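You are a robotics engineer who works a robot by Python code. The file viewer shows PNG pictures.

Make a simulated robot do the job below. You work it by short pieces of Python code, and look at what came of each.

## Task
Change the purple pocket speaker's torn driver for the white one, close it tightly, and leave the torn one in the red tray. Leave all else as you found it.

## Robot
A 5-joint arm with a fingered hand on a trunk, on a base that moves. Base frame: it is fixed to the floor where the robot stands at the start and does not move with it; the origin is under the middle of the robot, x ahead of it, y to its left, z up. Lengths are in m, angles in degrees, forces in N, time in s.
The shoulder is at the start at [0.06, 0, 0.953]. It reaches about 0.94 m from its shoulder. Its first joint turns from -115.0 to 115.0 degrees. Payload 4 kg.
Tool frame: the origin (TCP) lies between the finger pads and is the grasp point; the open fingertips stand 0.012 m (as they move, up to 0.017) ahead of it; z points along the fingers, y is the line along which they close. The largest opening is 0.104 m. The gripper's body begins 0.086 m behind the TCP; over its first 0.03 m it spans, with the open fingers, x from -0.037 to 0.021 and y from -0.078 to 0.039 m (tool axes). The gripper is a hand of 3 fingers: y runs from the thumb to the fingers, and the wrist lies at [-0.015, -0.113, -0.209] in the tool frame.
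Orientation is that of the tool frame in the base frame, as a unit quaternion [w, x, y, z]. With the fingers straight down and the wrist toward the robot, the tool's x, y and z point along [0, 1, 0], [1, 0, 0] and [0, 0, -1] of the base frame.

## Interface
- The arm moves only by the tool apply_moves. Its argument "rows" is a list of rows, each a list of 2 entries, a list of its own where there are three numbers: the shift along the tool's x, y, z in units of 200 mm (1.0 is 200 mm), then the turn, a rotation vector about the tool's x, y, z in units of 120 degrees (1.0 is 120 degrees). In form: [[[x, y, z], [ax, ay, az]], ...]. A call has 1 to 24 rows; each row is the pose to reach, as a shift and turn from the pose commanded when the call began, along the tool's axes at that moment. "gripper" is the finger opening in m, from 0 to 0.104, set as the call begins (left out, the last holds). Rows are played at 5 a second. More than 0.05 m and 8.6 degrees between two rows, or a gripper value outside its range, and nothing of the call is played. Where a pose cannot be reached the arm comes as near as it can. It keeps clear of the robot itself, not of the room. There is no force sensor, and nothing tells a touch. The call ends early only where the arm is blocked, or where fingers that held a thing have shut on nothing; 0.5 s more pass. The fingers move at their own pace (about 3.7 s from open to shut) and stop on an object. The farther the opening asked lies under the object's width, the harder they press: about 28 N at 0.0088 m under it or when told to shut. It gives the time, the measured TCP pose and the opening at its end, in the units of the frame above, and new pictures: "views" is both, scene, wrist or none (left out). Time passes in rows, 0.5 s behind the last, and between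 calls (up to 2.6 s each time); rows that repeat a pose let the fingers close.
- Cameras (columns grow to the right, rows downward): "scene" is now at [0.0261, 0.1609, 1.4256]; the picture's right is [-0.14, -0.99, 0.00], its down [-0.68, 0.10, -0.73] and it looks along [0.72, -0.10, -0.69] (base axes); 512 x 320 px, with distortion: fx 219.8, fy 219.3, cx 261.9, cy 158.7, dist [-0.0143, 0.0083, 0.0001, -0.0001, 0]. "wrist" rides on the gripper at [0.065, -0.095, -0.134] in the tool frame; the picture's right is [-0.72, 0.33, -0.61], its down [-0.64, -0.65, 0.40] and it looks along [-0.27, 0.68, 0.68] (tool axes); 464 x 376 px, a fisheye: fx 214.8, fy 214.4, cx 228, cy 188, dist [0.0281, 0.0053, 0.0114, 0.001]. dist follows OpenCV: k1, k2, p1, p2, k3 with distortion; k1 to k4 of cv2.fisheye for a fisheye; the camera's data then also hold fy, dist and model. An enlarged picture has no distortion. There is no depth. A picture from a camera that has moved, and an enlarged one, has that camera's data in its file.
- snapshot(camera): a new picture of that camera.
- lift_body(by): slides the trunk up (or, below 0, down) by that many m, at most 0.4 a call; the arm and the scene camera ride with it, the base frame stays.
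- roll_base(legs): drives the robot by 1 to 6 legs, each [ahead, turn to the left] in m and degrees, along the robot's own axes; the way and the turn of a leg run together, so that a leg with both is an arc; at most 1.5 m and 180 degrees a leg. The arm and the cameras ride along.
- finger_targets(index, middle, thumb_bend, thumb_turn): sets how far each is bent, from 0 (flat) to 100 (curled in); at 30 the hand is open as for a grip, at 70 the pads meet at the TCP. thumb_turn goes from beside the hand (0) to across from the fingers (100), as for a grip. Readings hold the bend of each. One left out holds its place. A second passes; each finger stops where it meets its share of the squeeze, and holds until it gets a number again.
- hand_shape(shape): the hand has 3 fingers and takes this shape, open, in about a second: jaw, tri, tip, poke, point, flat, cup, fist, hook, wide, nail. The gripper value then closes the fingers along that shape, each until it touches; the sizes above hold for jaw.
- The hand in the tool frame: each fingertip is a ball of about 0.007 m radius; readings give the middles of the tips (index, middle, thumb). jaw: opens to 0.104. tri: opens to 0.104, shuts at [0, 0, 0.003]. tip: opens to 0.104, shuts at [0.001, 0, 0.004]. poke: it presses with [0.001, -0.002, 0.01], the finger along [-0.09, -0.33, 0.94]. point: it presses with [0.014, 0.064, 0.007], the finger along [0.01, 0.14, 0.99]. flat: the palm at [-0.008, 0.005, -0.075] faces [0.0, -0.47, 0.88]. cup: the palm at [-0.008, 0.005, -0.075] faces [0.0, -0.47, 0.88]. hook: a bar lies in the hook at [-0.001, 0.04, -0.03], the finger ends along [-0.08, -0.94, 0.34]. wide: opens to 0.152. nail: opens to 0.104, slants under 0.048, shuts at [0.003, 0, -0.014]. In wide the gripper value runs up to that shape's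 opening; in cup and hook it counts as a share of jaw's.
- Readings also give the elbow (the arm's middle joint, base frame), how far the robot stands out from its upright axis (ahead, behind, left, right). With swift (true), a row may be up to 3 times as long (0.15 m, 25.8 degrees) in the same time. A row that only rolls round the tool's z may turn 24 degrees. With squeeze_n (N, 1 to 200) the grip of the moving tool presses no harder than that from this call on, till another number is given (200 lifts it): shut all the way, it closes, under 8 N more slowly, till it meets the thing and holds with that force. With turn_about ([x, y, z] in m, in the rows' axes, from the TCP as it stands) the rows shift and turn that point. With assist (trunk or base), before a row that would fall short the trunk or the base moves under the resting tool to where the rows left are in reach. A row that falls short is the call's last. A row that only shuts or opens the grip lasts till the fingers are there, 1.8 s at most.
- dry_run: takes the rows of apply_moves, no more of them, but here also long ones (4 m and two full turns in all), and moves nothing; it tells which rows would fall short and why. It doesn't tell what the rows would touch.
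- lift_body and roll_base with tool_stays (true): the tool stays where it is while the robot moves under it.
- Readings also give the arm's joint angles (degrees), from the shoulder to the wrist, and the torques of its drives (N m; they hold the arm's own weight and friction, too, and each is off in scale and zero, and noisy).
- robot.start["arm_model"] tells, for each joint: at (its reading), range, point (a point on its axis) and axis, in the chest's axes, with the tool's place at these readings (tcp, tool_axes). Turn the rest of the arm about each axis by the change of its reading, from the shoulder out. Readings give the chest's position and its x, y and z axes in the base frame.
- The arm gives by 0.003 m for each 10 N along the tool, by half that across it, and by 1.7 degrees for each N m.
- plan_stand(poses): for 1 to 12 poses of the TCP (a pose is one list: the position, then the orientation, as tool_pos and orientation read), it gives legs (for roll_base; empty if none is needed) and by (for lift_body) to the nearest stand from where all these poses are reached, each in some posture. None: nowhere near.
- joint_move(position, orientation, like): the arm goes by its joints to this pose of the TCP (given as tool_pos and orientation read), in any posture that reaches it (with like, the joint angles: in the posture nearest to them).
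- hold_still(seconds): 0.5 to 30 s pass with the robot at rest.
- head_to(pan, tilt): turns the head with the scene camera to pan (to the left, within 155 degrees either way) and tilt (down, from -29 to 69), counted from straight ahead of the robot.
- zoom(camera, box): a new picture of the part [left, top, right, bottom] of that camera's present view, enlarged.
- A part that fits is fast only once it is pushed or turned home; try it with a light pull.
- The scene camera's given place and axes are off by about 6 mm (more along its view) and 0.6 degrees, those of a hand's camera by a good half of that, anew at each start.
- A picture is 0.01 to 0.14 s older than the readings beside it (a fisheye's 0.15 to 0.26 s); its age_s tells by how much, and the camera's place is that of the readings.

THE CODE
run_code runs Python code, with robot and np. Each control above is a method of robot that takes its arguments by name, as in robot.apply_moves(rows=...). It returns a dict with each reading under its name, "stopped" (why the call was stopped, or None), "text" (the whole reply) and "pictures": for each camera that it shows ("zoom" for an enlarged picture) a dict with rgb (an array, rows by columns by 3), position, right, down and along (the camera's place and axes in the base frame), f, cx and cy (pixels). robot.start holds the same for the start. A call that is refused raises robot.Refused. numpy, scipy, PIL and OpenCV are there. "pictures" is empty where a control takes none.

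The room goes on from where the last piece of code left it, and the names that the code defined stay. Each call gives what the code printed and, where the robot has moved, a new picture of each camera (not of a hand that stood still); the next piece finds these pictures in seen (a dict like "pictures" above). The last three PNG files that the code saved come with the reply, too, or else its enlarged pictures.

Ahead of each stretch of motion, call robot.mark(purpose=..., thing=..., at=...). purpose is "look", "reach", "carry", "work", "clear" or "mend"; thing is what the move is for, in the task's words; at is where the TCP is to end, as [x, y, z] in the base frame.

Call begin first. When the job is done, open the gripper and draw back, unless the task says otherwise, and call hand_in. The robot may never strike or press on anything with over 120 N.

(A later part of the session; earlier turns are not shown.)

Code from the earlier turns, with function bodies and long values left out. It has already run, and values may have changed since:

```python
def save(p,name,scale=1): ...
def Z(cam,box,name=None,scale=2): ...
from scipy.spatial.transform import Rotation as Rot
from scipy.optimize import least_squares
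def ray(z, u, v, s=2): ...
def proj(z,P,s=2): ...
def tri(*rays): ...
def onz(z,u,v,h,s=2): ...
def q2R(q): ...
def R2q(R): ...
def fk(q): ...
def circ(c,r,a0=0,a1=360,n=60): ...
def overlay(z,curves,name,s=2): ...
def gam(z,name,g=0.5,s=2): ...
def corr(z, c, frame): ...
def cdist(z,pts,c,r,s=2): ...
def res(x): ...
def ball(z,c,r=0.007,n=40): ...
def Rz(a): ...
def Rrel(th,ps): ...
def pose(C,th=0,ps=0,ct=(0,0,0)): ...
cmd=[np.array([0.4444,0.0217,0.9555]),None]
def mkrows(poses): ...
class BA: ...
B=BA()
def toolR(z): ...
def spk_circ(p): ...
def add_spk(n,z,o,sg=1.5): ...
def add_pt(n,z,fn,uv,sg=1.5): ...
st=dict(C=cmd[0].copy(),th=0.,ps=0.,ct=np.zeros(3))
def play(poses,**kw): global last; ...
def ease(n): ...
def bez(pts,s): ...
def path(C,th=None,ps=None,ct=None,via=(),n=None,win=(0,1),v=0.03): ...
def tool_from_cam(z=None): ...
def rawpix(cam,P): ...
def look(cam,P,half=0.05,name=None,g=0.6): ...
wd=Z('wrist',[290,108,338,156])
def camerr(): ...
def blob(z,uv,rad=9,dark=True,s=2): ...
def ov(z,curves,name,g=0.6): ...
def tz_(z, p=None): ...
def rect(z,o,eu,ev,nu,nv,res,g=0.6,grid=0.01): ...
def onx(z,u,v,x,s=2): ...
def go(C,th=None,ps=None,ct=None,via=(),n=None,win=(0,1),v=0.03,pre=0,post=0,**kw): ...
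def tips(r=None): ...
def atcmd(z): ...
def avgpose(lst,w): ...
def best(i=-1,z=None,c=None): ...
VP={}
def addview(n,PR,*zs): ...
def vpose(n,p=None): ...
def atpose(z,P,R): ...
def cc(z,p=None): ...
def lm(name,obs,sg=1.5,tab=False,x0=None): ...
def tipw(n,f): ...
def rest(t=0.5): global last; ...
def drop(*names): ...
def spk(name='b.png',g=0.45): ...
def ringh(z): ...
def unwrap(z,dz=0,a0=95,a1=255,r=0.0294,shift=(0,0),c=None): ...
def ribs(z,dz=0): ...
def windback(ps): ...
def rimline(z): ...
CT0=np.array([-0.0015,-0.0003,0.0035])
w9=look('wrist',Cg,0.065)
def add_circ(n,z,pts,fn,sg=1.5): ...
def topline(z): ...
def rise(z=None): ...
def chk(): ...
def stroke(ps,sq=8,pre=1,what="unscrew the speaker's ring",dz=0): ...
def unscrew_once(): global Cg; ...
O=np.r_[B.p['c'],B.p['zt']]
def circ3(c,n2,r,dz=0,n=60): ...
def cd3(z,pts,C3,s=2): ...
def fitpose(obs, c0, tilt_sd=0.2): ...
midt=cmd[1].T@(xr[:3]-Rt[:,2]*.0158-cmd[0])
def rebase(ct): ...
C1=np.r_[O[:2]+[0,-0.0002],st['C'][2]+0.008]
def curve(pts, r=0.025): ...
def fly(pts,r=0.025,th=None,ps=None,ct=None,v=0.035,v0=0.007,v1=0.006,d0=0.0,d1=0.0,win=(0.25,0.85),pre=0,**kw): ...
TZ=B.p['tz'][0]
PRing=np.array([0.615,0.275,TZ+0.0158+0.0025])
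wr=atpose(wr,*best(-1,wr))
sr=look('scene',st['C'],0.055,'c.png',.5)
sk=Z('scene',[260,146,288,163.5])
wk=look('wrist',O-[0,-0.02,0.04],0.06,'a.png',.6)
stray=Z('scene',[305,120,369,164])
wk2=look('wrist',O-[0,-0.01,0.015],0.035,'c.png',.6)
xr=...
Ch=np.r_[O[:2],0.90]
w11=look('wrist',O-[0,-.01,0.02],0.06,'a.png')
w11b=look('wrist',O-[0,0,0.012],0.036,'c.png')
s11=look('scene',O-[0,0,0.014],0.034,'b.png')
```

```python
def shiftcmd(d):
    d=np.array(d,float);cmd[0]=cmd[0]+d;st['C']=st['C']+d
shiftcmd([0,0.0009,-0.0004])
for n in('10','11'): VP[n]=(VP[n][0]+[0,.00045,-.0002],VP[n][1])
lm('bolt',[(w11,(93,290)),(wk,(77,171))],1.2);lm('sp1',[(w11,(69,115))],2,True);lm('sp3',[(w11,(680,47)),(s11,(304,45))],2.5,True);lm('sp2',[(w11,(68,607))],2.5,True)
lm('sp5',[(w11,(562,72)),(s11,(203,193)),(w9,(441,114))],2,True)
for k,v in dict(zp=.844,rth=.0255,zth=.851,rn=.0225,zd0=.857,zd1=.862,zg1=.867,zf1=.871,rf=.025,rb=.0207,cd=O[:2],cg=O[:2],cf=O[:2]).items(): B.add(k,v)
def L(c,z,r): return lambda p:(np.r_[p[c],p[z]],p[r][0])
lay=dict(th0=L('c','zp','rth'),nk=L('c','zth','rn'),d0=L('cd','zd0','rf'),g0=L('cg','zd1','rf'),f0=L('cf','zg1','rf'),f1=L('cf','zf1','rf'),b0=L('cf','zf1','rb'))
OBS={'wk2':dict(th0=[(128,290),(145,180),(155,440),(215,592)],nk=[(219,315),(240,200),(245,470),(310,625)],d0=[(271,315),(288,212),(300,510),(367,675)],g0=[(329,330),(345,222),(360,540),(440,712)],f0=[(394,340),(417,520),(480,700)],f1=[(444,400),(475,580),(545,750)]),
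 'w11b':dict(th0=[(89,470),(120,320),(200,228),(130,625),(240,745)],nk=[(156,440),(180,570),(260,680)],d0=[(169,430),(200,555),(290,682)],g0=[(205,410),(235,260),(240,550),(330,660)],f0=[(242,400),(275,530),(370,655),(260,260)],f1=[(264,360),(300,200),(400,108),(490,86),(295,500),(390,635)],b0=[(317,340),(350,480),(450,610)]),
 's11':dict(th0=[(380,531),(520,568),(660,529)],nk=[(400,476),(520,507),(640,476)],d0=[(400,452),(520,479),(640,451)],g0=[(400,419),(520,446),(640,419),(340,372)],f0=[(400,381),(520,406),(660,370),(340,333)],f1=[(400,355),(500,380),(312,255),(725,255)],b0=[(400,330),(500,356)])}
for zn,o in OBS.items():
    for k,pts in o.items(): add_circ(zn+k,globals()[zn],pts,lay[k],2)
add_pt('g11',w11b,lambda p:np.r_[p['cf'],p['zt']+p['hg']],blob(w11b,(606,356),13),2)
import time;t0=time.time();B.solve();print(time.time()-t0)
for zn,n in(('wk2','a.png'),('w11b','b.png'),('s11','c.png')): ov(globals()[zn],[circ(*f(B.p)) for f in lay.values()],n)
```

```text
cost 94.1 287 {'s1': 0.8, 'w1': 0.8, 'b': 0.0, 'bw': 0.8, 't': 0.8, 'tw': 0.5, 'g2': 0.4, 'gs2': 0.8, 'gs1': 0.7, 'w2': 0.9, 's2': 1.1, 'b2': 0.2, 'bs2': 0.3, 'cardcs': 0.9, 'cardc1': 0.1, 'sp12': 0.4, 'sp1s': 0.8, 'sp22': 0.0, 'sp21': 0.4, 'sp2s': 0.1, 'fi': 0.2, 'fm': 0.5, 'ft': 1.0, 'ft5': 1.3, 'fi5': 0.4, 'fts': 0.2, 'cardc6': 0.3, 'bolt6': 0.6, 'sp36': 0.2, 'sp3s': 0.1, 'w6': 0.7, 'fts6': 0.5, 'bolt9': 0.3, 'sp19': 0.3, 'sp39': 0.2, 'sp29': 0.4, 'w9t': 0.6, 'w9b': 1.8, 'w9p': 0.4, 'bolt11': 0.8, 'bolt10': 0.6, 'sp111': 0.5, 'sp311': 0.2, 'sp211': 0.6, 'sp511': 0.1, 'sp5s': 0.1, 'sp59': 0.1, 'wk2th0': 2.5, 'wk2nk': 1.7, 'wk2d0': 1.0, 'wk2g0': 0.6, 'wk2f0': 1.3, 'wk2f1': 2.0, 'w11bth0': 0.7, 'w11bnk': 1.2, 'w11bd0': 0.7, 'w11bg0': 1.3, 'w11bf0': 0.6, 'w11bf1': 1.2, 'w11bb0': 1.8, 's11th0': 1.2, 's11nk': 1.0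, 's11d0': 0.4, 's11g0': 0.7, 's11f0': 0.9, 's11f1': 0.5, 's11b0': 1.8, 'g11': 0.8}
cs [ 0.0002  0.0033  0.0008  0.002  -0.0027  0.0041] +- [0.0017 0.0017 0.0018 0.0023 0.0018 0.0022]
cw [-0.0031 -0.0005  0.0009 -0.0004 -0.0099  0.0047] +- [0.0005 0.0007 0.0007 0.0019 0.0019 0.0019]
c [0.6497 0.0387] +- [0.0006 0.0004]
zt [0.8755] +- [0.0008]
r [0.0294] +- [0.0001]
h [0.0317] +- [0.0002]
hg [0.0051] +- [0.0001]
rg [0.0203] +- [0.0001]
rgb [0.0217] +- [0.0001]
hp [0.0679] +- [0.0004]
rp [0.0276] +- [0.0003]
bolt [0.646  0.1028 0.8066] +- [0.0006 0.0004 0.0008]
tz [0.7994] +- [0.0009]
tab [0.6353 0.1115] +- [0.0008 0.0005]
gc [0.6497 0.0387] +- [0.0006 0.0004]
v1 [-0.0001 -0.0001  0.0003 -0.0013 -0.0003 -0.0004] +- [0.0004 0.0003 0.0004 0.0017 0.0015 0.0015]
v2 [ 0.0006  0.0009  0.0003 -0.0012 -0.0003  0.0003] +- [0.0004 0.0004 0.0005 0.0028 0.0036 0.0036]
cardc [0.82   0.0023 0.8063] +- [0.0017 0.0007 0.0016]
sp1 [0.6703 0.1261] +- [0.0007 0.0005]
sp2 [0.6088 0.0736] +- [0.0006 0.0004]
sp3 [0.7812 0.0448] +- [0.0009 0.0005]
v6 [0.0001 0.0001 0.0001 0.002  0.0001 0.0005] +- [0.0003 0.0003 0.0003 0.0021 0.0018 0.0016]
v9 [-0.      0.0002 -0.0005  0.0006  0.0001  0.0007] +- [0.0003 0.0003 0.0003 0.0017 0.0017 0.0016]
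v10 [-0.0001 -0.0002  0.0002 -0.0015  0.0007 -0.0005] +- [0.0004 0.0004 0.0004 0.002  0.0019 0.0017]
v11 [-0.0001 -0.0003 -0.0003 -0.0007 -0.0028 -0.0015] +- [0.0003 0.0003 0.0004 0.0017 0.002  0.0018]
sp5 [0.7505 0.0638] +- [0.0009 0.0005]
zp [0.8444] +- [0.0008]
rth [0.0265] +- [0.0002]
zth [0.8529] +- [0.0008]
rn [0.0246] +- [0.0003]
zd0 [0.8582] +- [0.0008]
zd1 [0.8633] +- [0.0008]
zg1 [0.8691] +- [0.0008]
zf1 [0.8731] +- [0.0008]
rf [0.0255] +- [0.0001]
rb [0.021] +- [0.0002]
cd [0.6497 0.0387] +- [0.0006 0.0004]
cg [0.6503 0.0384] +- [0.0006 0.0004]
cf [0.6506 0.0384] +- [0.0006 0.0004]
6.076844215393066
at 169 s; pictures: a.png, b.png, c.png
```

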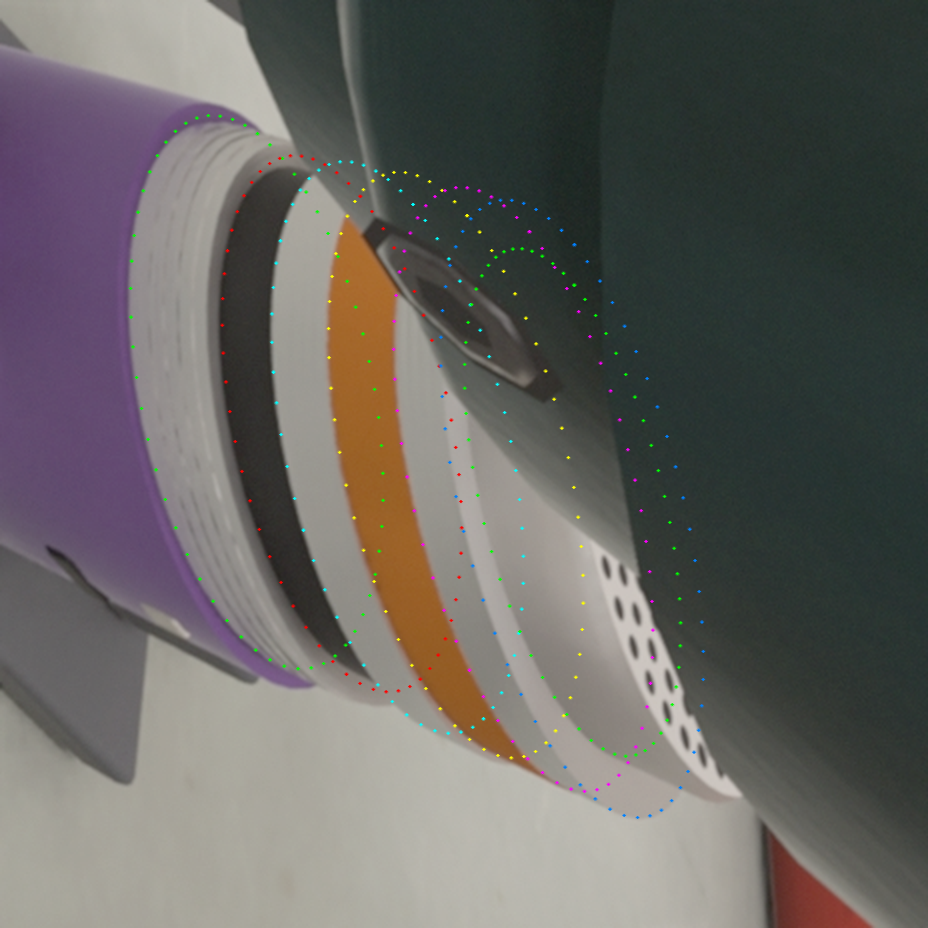

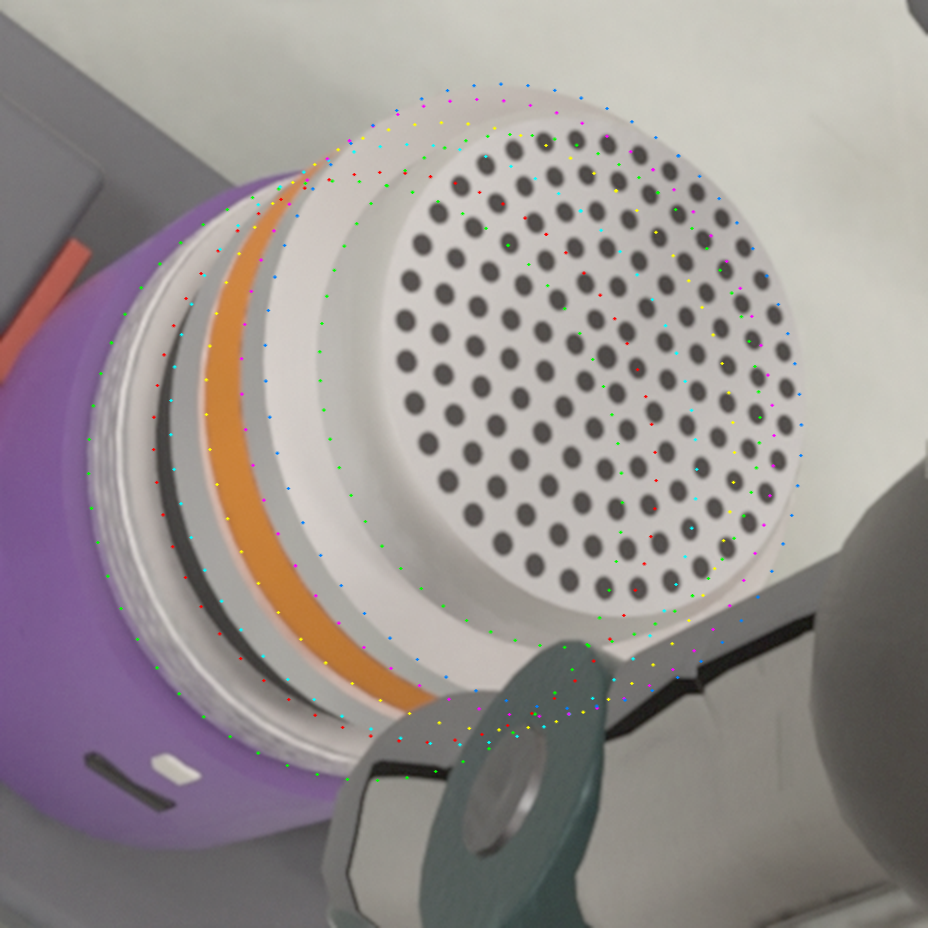

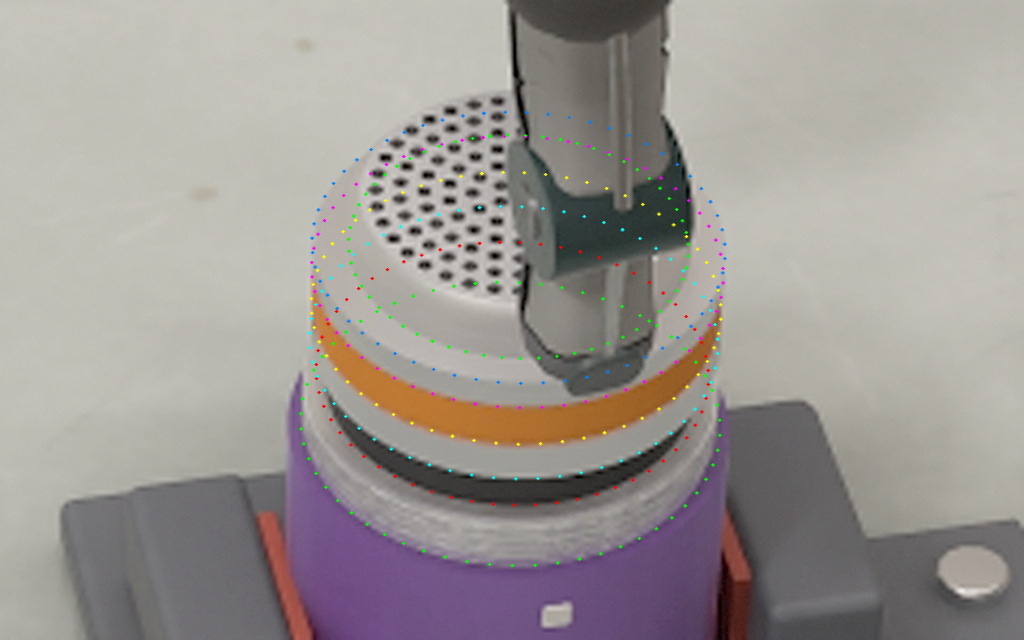

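```python
O=np.r_[B.p['c'],B.p['zt']];TZ=B.p['tz'][0]
Ck=np.r_[B.p['cg'],0.8678]
robot.mark(purpose='reach',thing="the speaker's grille and gasket",at=pose(Ck,0,0,CT0)[0].tolist())
go(Ck,v=0.012);rest();camerr()
def locate(z,obs,PR=None):
    # hand pose from fixed landmarks in a wrist picture
    P,R=PR or best(-1,z)
    def f(x):
        zz=atpose(z,P+x[:3],Rot.from_rotvec(x[3:]).as_matrix()@R);zz.pop('view',None);zz=cc(zz)
        return np.concatenate([(proj(zz,X)[0]-uv)/sg for X,uv,sg in obs]+[x[:3]/.0006,x[3:]/.0015])
    so=least_squares(f,np.zeros(6),x_scale=.001);Pn=P+so.x[:3];print('located-cmd',((Pn-cmd[0])*1000).round(2),np.degrees(so.x[3:]).round(2),'res',so.fun.round(1));return Pn,Rot.from_rotvec(so.x[3:]).as_matrix()@R
def autoloc(z):
    zz=cc(atpose(z,*best(-1,z)));obs=[]
    for k,rad,dark,sg in(('bolt',.0052,False,2),('sp1',.003,True,2),('sp5',.003,True,2),('sp3',.003,True,2.5)):
        X=B.p[k] if k=='bolt' else np.r_[B.p[k],B.p['tz']];uv=proj(zz,X)[0];px=2*z['f']/np.linalg.norm(X-zz['position'])*rad
        if uv.min()>px and uv.max()<928-px: obs.append((X,blob(z,uv,px,dark),sg))
    return locate(z,obs)
w12=look('wrist',O-[0,-.015,0.02],0.065);PR=autoloc(w12);w12=atpose(w12,*PR);s12=look('scene',O-[0.01,0,0.014],0.04)
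tp=[PR[0]+PR[1]@np.array(f) for f in last['fingertips']];print(np.array(tp)-np.r_[B.p['cg'],0])
for z,n in((w12,'a.png'),(s12,'b.png')): ov(z,[circ(*lay[k](B.p)) for k in('g0','f0')]+[ball(z,t) for t in tp],n)
```

```text
t 170.2 stop None pos [0.6526, 0.0389, 0.8705] err mm [ 2.  -1.  -0.8] deg [ 0.08  0.08 -0.14] gap 0.0708 bend [43.0, 43.0, 43.0, 99.0]
t 170.7 pos [0.6525, 0.0393, 0.8706] err mm [ 1.9 -0.6 -0.7] deg [ 0.08 -0.08 -0.14] gap 0.0708 bend [43.0, 43.0, 43.0, 99.0]
cam-cmd mm [-0.65 -0.34 -0.08] deg [ 0.08  0.05 -0.2 ]
located-cmd [ 1.02  0.   -0.42] [ 0.01  0.04 -0.02] res [ 2.7 -2.7 -2.2  1.  -0.6  1.1 -0.5  0.9  1.2  0.4 -0.4  0.1  0.5 -0.2]
[[ 0.0425  0.0092  0.8661]
 [ 0.0455 -0.0077  0.8671]
 [-0.042   0.0002  0.868 ]]
at 171 s; pictures: scene, wrist, a.png, b.png
```

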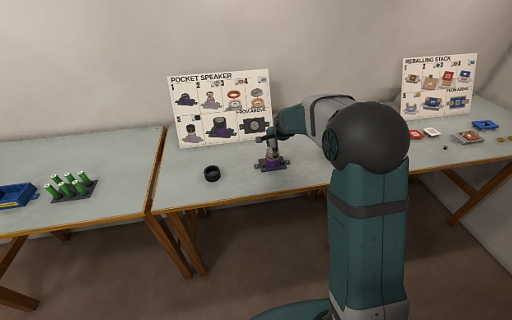

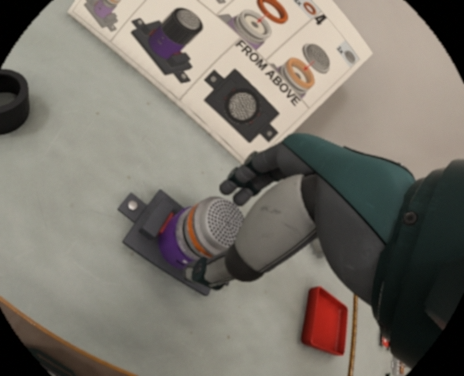

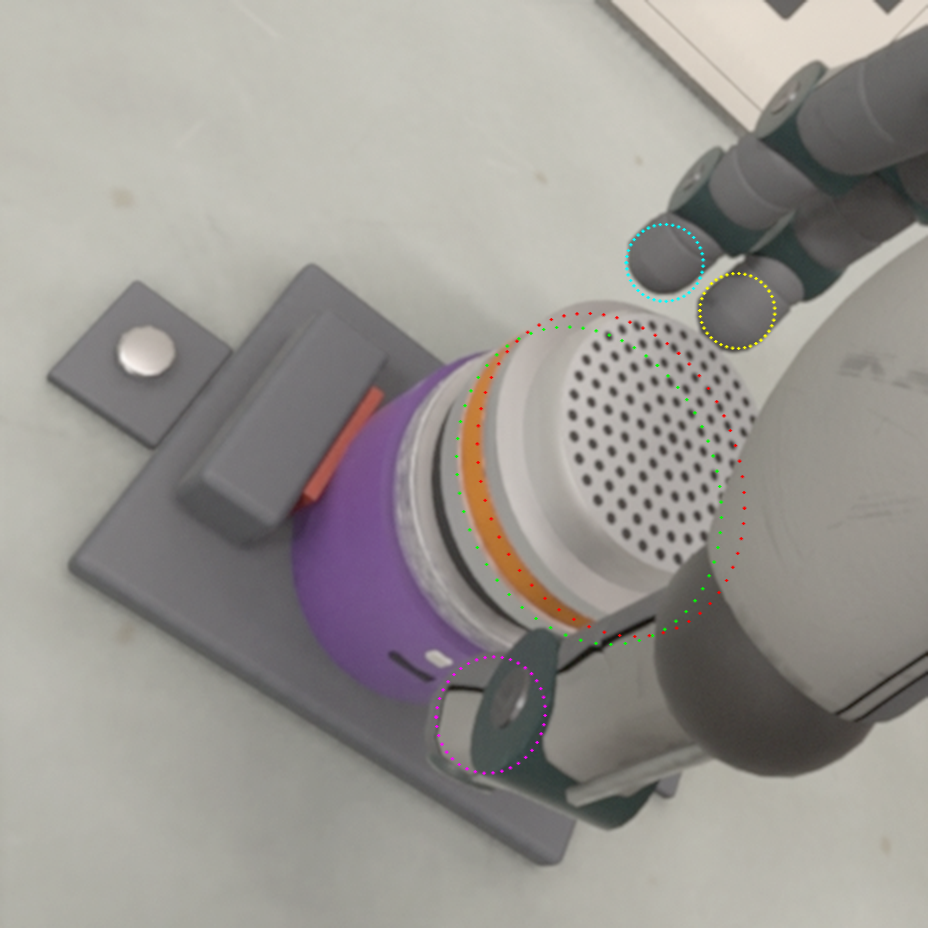

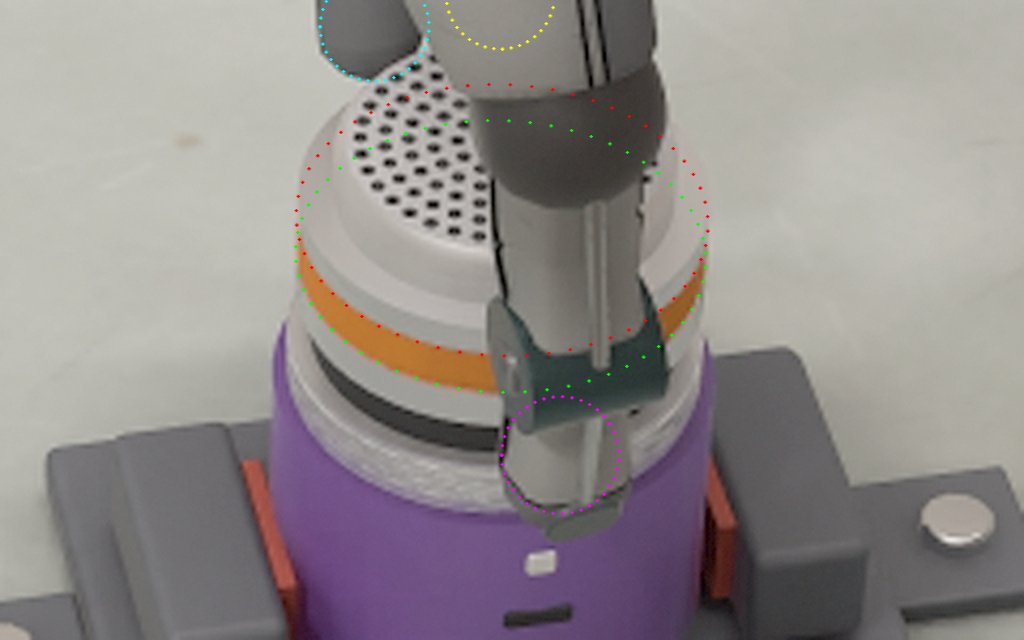

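```python
Ck=Ck+[0,0,0.0006]
robot.mark(purpose='reach',thing="the speaker's grille and gasket",at=pose(Ck,0,0,CT0)[0].tolist())
go(Ck,n=1,post=1,gripper=0.0,squeeze_n=4);print(last['fingertips'])
s13=look('scene',O-[0.01,0,0.014],0.04,'c.png')
if 0.043<last['finger_gap']<0.052:
    robot.mark(purpose='carry',thing="the grille and gasket, off the driver",at=pose(Ck+[0,0,.012],0,0,CT0)[0].tolist())
    go(Ck+[0,0,.012],n=3);rest();camerr()
w14=look('wrist',O,0.045,'a.png');s14=look('scene',O-[0.005,0,0.008],0.04,'b.png')
```

```text
t 172.7 stop None pos [0.6525, 0.0392, 0.8706] err mm [ 1.9 -0.7 -1.3] deg [ 0.08  0.08 -0.14] gap 0.0446 bend [54.0, 54.0, 51.0, 100.0]
[[0.0061, 0.0278, 0.0044], [-0.0112, 0.028, 0.0036], [0.0, -0.0313, 0.0033]]
t 173.6 stop None pos [0.6497, 0.0409, 0.8842] err mm [-0.9  1.   0.3] deg [ 0.08 -0.08 -0.14] gap 0.0446 bend [54.0, 54.0, 51.0, 100.0]
t 174.1 pos [0.6498, 0.0409, 0.884] err mm [-0.8  1.   0.1] deg [ 0.08  0.08 -0.14] gap 0.0446 bend [54.0, 54.0, 51.0, 100.0]
cam-cmd mm [0.51 0.58 0.63] deg [ 0.11 -0.03 -0.12]
at 174 s; pictures: scene, wrist, c.png, a.png, b.png
```

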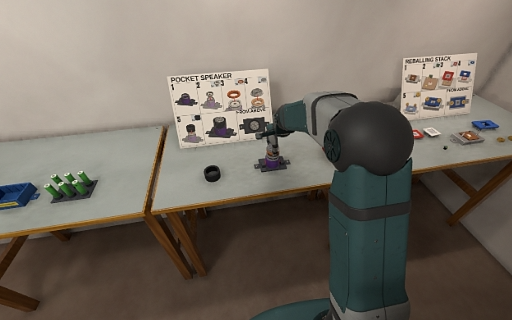

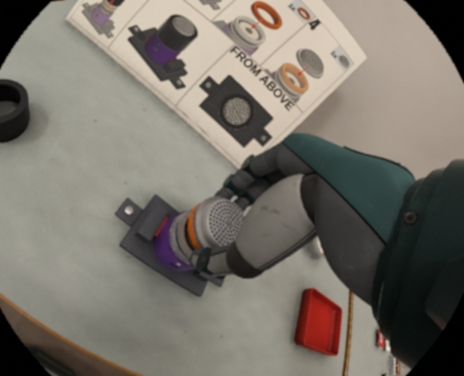

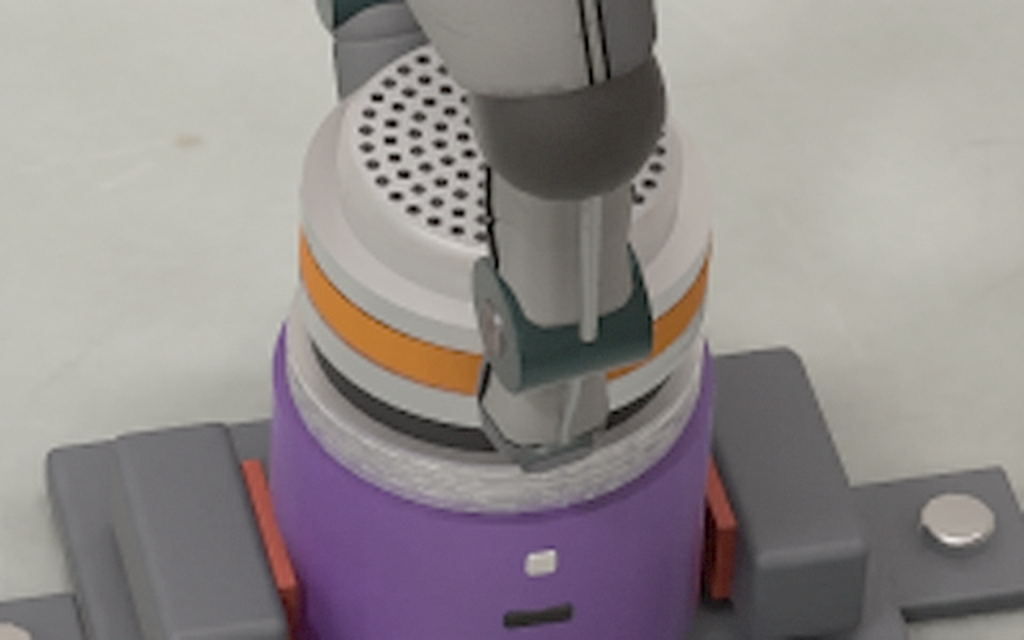

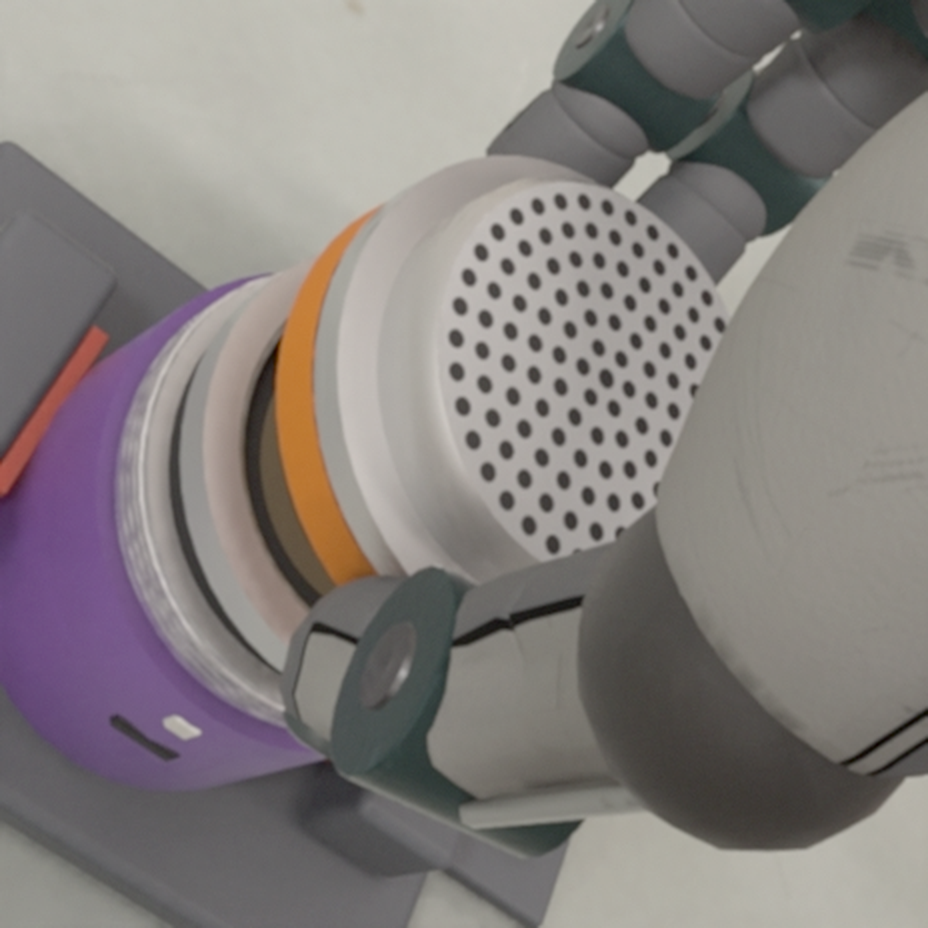

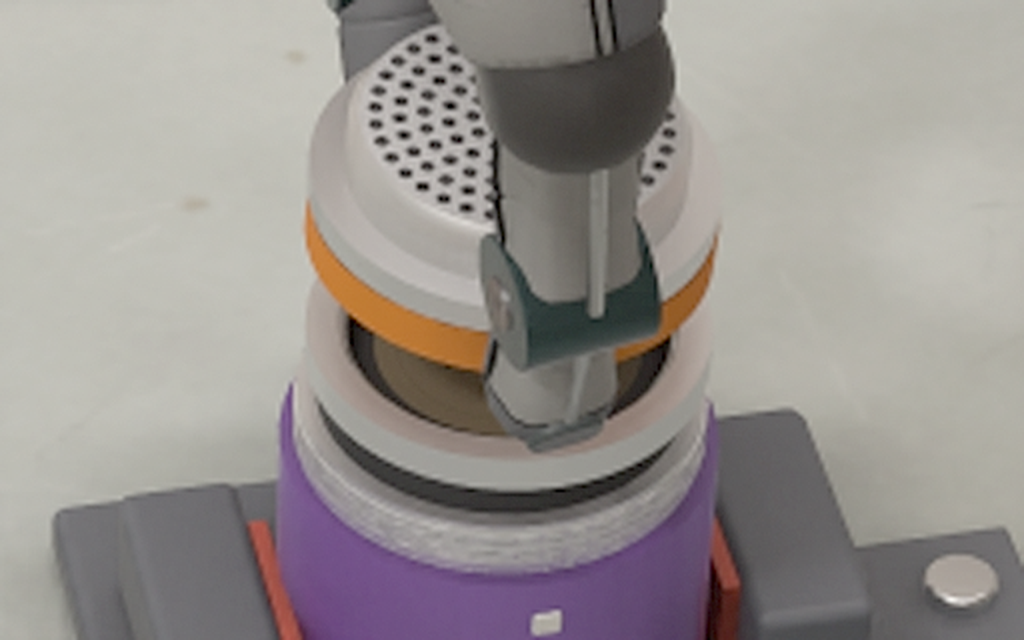

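```python
PG=np.array([0.635,0.178,TZ+0.0082])
robot.mark(purpose='carry',thing="the grille and gasket, to the table",at=pose(PG,0,0,CT0)[0].tolist())
fly([np.r_[Ck[:2],0.895],np.r_[PG[:2],0.885],PG],r=[(0.014,0.03),(0.06,0.05)],v=0.03,v1=0.004,d1=0.004);rest();camerr();print(last['joint torques'])
w15=look('wrist',PG,0.05,'a.png');w15=atpose(w15,*best(-1,w15));s15=look('scene',PG,0.04,'b.png')
wk15=look('wrist',O-[0,-.01,0.03],0.055,'c.png');wk15=atpose(wk15,*best(-1,wk15))
```

```text
t 176.6 stop None pos [0.6358, 0.1789, 0.8111] err mm [ 0.9 -0.6 -0. ] deg [ 0.09 -0.07 -0.22] gap 0.0442 bend [54.0, 54.0, 52.0, 100.0]
t 177.1 pos [0.6355, 0.1789, 0.8111] err mm [ 0.6 -0.6 -0. ] deg [ 0.09 -0.07 -0.22] gap 0.0442 bend [54.0, 54.0, 52.0, 100.0]
cam-cmd mm [ 0.9  -0.8   1.24] deg [ 0.1  -0.17 -0.29]
[0.15, -13.38, 0.5, -8.29, -0.08, -0.65, 0.02]
at 177 s; pictures: scene, wrist, a.png, b.png, c.png
```

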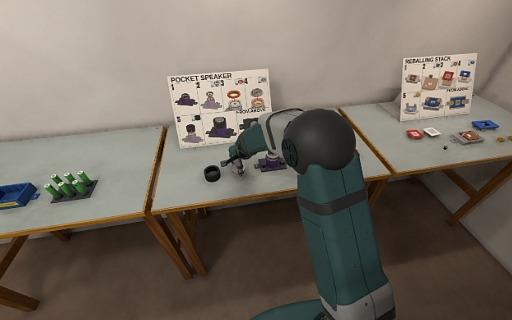

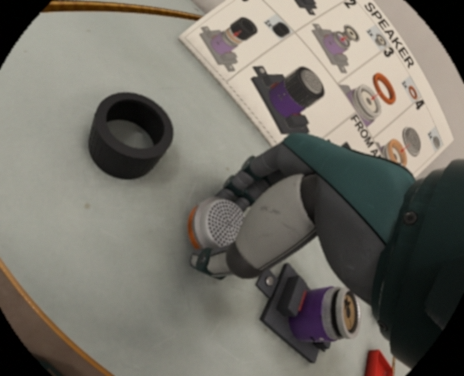

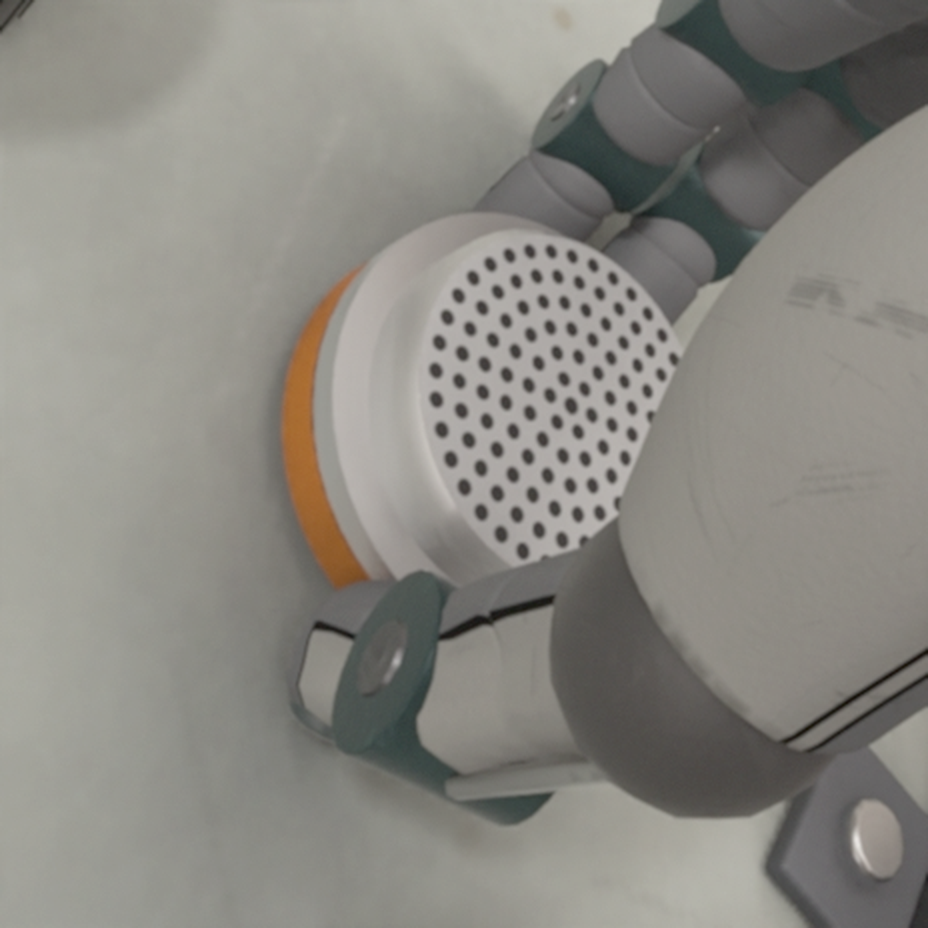

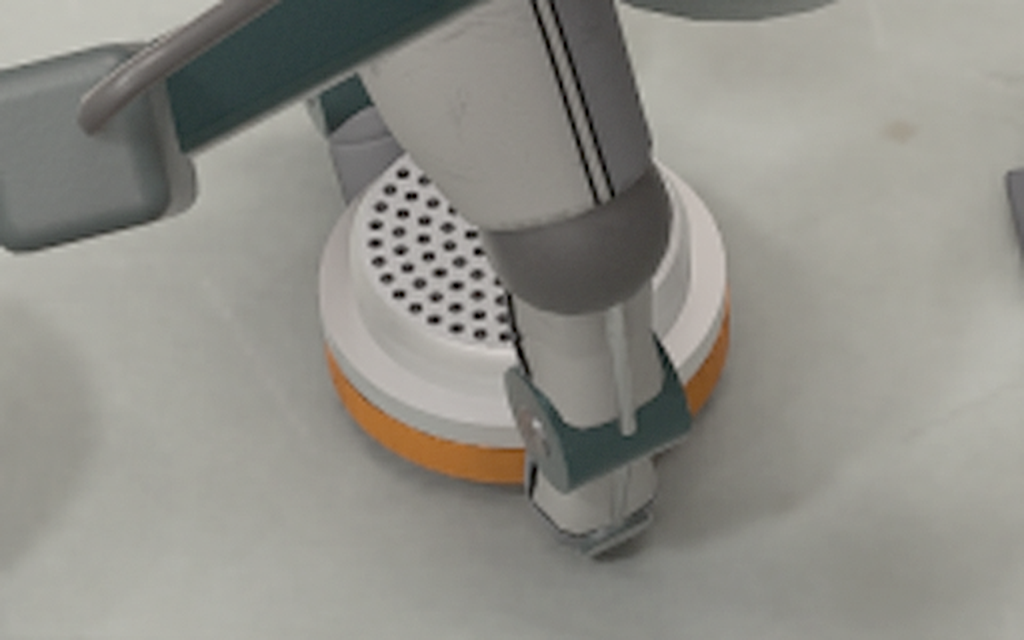

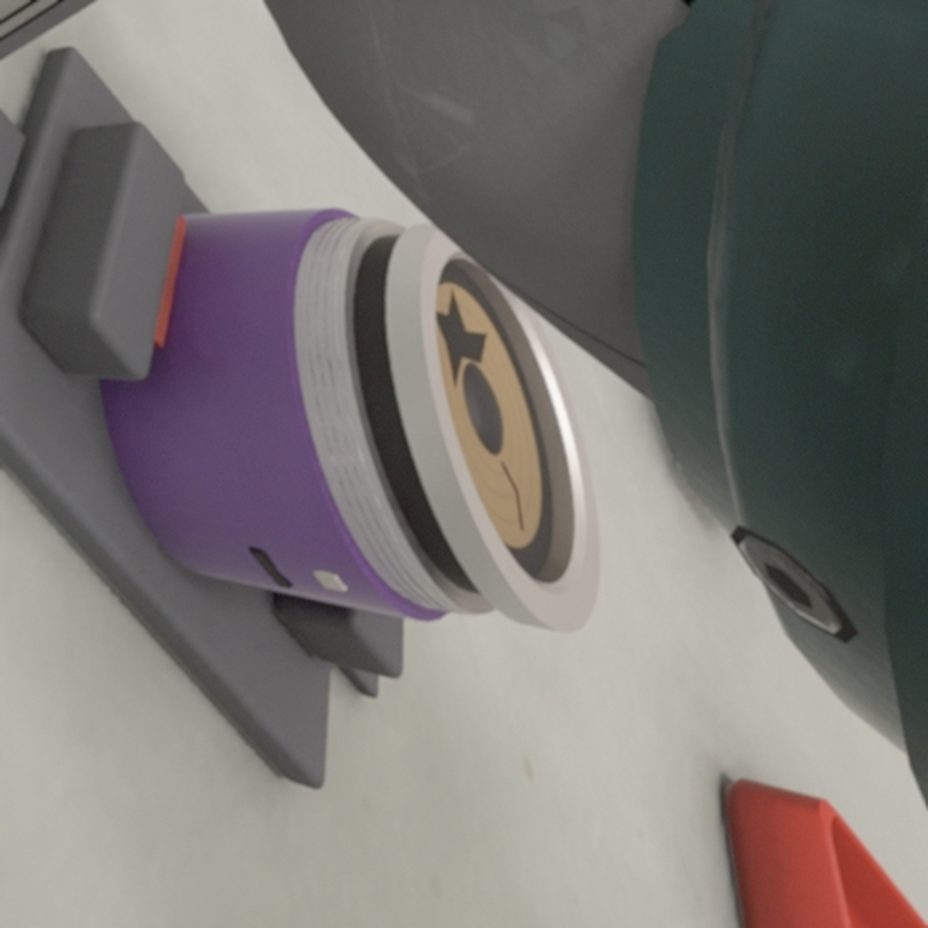

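```python
wring=look('wrist',PRing,0.05);wring=atpose(wring,*best(-1,wring))
robot.mark(purpose='clear',thing="the grille and gasket",at=cmd[0].tolist())
play([tuple(cmd)],gripper=0.066);print(last['joint torques'])
s16=look('scene',PG,0.04,'c.png')
CT0=np.array([-0.0018,-0.0009,0.0035])
Cd=np.r_[B.p['cd'],0.8610]
robot.mark(purpose='reach',thing="the torn driver",at=pose(Cd,0,0,CT0)[0].tolist())
fly([np.r_[PG[:2],0.90],np.r_[Cd[:2],0.905],Cd],r=[(0.06,0.06),(0.06,0.03)],ct=CT0,v=0.03,v1=0.005,d1=0.004);rest();camerr()
w17=look('wrist',O-[0,-.015,0.025],0.06);addview('17',best(-1,w17),w17);s17=look('scene',O-[0.01,0,0.018],0.04)
tp=tips();print(tp-np.r_[B.p['cd'],0])
for z,n in((w17,'a.png'),(s17,'b.png')): ov(z,[circ(*lay['d0'](B.p)),circ(np.r_[B.p['cd'],B.p['zd1']],.0255)]+[ball(z,t) for t in tp],n)
```

```text
t 178.6 stop None pos [0.6353, 0.1786, 0.8108] err mm [ 0.4 -0.9 -0.3] deg [ 0.09 -0.07 -0.22] gap 0.0662 bend [44.0, 43.0, 45.0, 99.0]
[0.12, -13.52, 0.24, -9.17, -0.08, -0.96, 0.07]
t 181.3 stop None pos [0.6507, 0.0378, 0.8644] err mm [ 0.2 -2.7 -0.1] deg [-0.08  0.08 -0.04] gap 0.0654 bend [44.0, 44.0, 45.0, 99.0]
t 181.8 pos [0.6506, 0.0378, 0.8649] err mm [ 0.1 -2.7  0.4] deg [-0.08  0.08 -0.04] gap 0.0654 bend [44.0, 44.0, 45.0, 99.0]
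cam-cmd mm [-0.33 -1.31 -0.59] deg [-0.09 -0.06 -0.01]
[[ 0.0414  0.0098  0.8611]
 [ 0.0429 -0.0073  0.8607]
 [-0.0397 -0.      0.8613]]
at 182 s; pictures: scene, wrist, c.png, a.png, b.png
```

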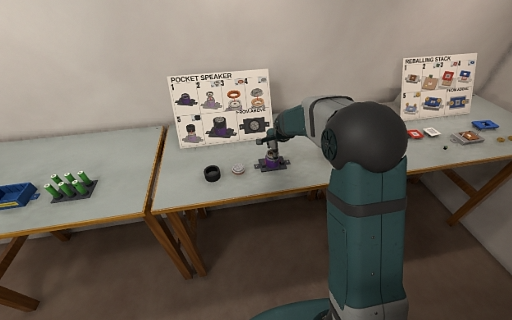

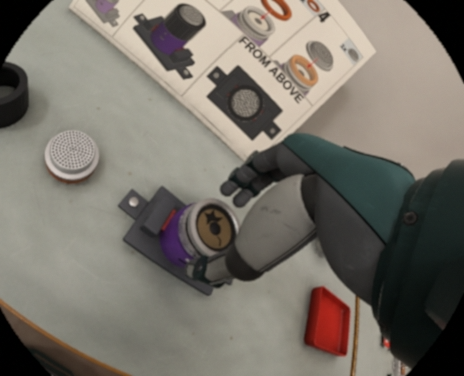

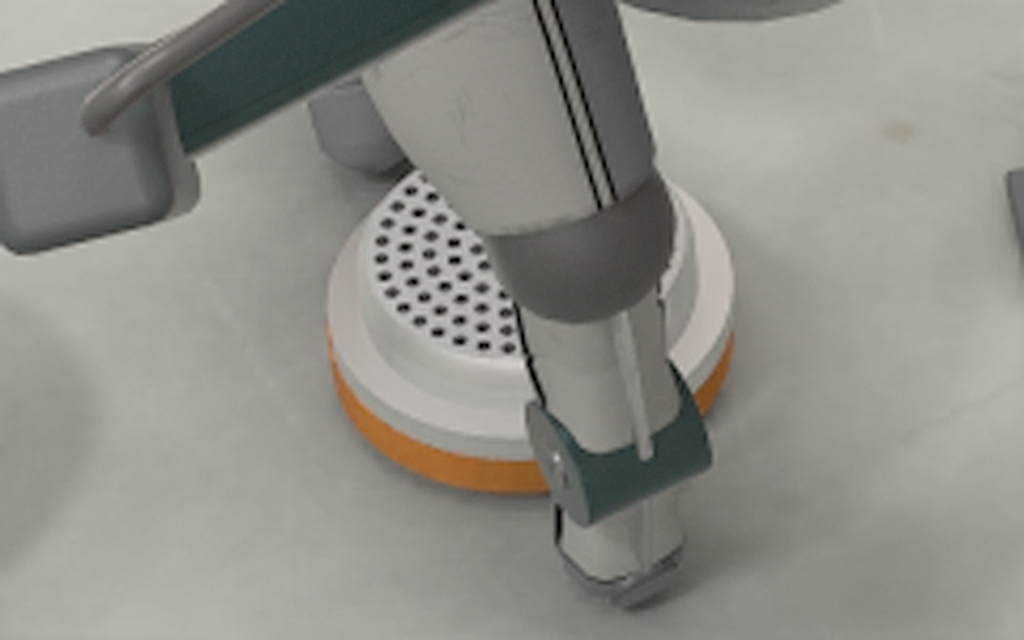

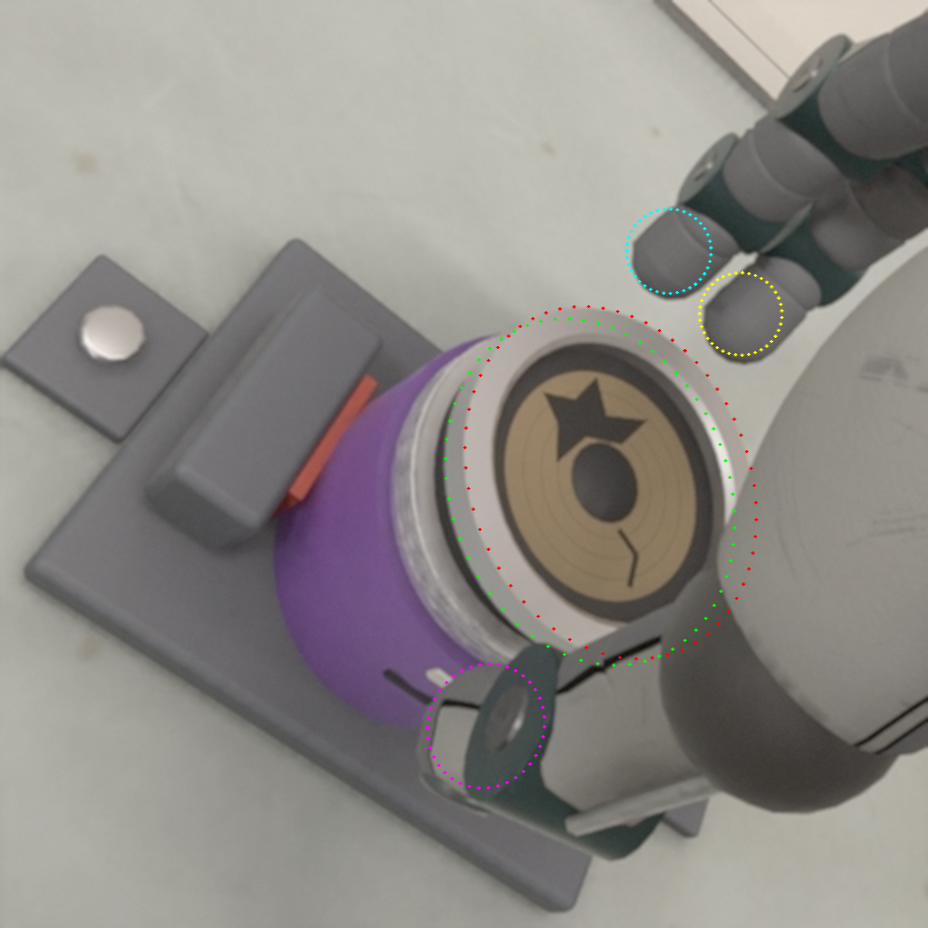

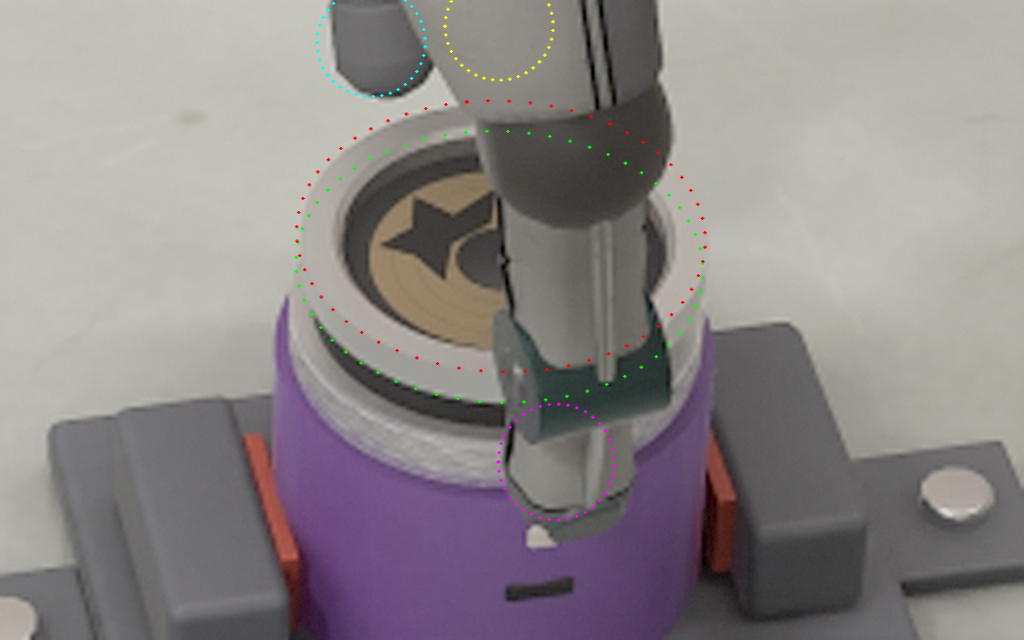

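```python
wg17=look('wrist',PG,0.04);wg17['view']='17';sg17=look('scene',PG,0.035);sr17=look('scene',PRing,0.045)
Cd=Cd+[0,0.0005,0]
robot.mark(purpose='reach',thing="the torn driver",at=pose(Cd,0,0,CT0)[0].tolist())
go(Cd,n=1,post=1,gripper=0.0,squeeze_n=5);print(last['fingertips'],last['joint torques'])
WBOX=[180,165,280,275]
wref=Z('wrist',WBOX)
if 0.041<last['finger_gap']<0.052:
    robot.mark(purpose='carry',thing="the torn driver, out of the speaker",at=pose(Cd+[0,0,.04],0,0,CT0)[0].tolist())
    go(Cd+[0,0,.04],v=0.011);print(last['joint torques'])
w18=look('wrist',O,0.05,'a.png');s18=look('scene',O,0.045,'b.png')
print(tri(ray(cc(stray),226,163),ray(cc(wd),481,511)))
xw=fitpose([(stray,[(235,112),(308,165),(265,197),(185,118)],.0255,0),(stray,[(262,211),(295,198)],.0255,-.005),(wd,[(445,299),(318,430),(350,340),(685,550),(600,375)],.0255,0),(wd,[(289,460),(300,525)],.0255,-.005)],[0.83,-0.2,0.83],0.002)
for h in(0.818,0.82,0.822): print(h,[onz(cc(stray),*uv,h)[:2] for uv in((295,356),(430,577),(856,515),(685,305))])
```

```text
t 182.7 stop None pos [0.6507, 0.0408, 0.8649] err mm [ 0.2 -0.2  0.4] deg [-0.08  0.08 -0.08] gap 0.0493 bend [53.0, 52.0, 50.0, 100.0]
[[0.0061, 0.0299, 0.004], [-0.0117, 0.0315, 0.0037], [-0.0003, -0.0323, 0.0032]] [0.14, -13.21, 0.4, -9.76, -0.11, -1.1, 0.05]
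t 184.1 stop None pos [0.6494, 0.0403, 0.9043] err mm [-1.1 -0.7 -0.2] deg [ 0.08 -0.08 -0.08] gap 0.0441 bend [54.0, 54.0, 53.0, 100.0]
[0.08, -12.53, 0.27, -10.52, -0.12, -1.1, 0.05]
(array([ 0.8121, -0.1997,  0.8265]), [0.0003, 0.0003])
c [ 0.8121 -0.2003  0.8303] tilt about x,y [0.1 0. ] rms 2.06
0.818 [array([ 0.7253, -0.194 ]), array([ 0.6268, -0.199 ]), array([ 0.6349, -0.3282]), array([ 0.7326, -0.3204])]
0.82 [array([ 0.723 , -0.1928]), array([ 0.6248, -0.1978]), array([ 0.6329, -0.3265]), array([ 0.7302, -0.3188])]
0.822 [array([ 0.7207, -0.1916]), array([ 0.6229, -0.1966]), array([ 0.6309, -0.3249]), array([ 0.7279, -0.3172])]
at 184 s; pictures: scene, wrist, a.png, b.png
```

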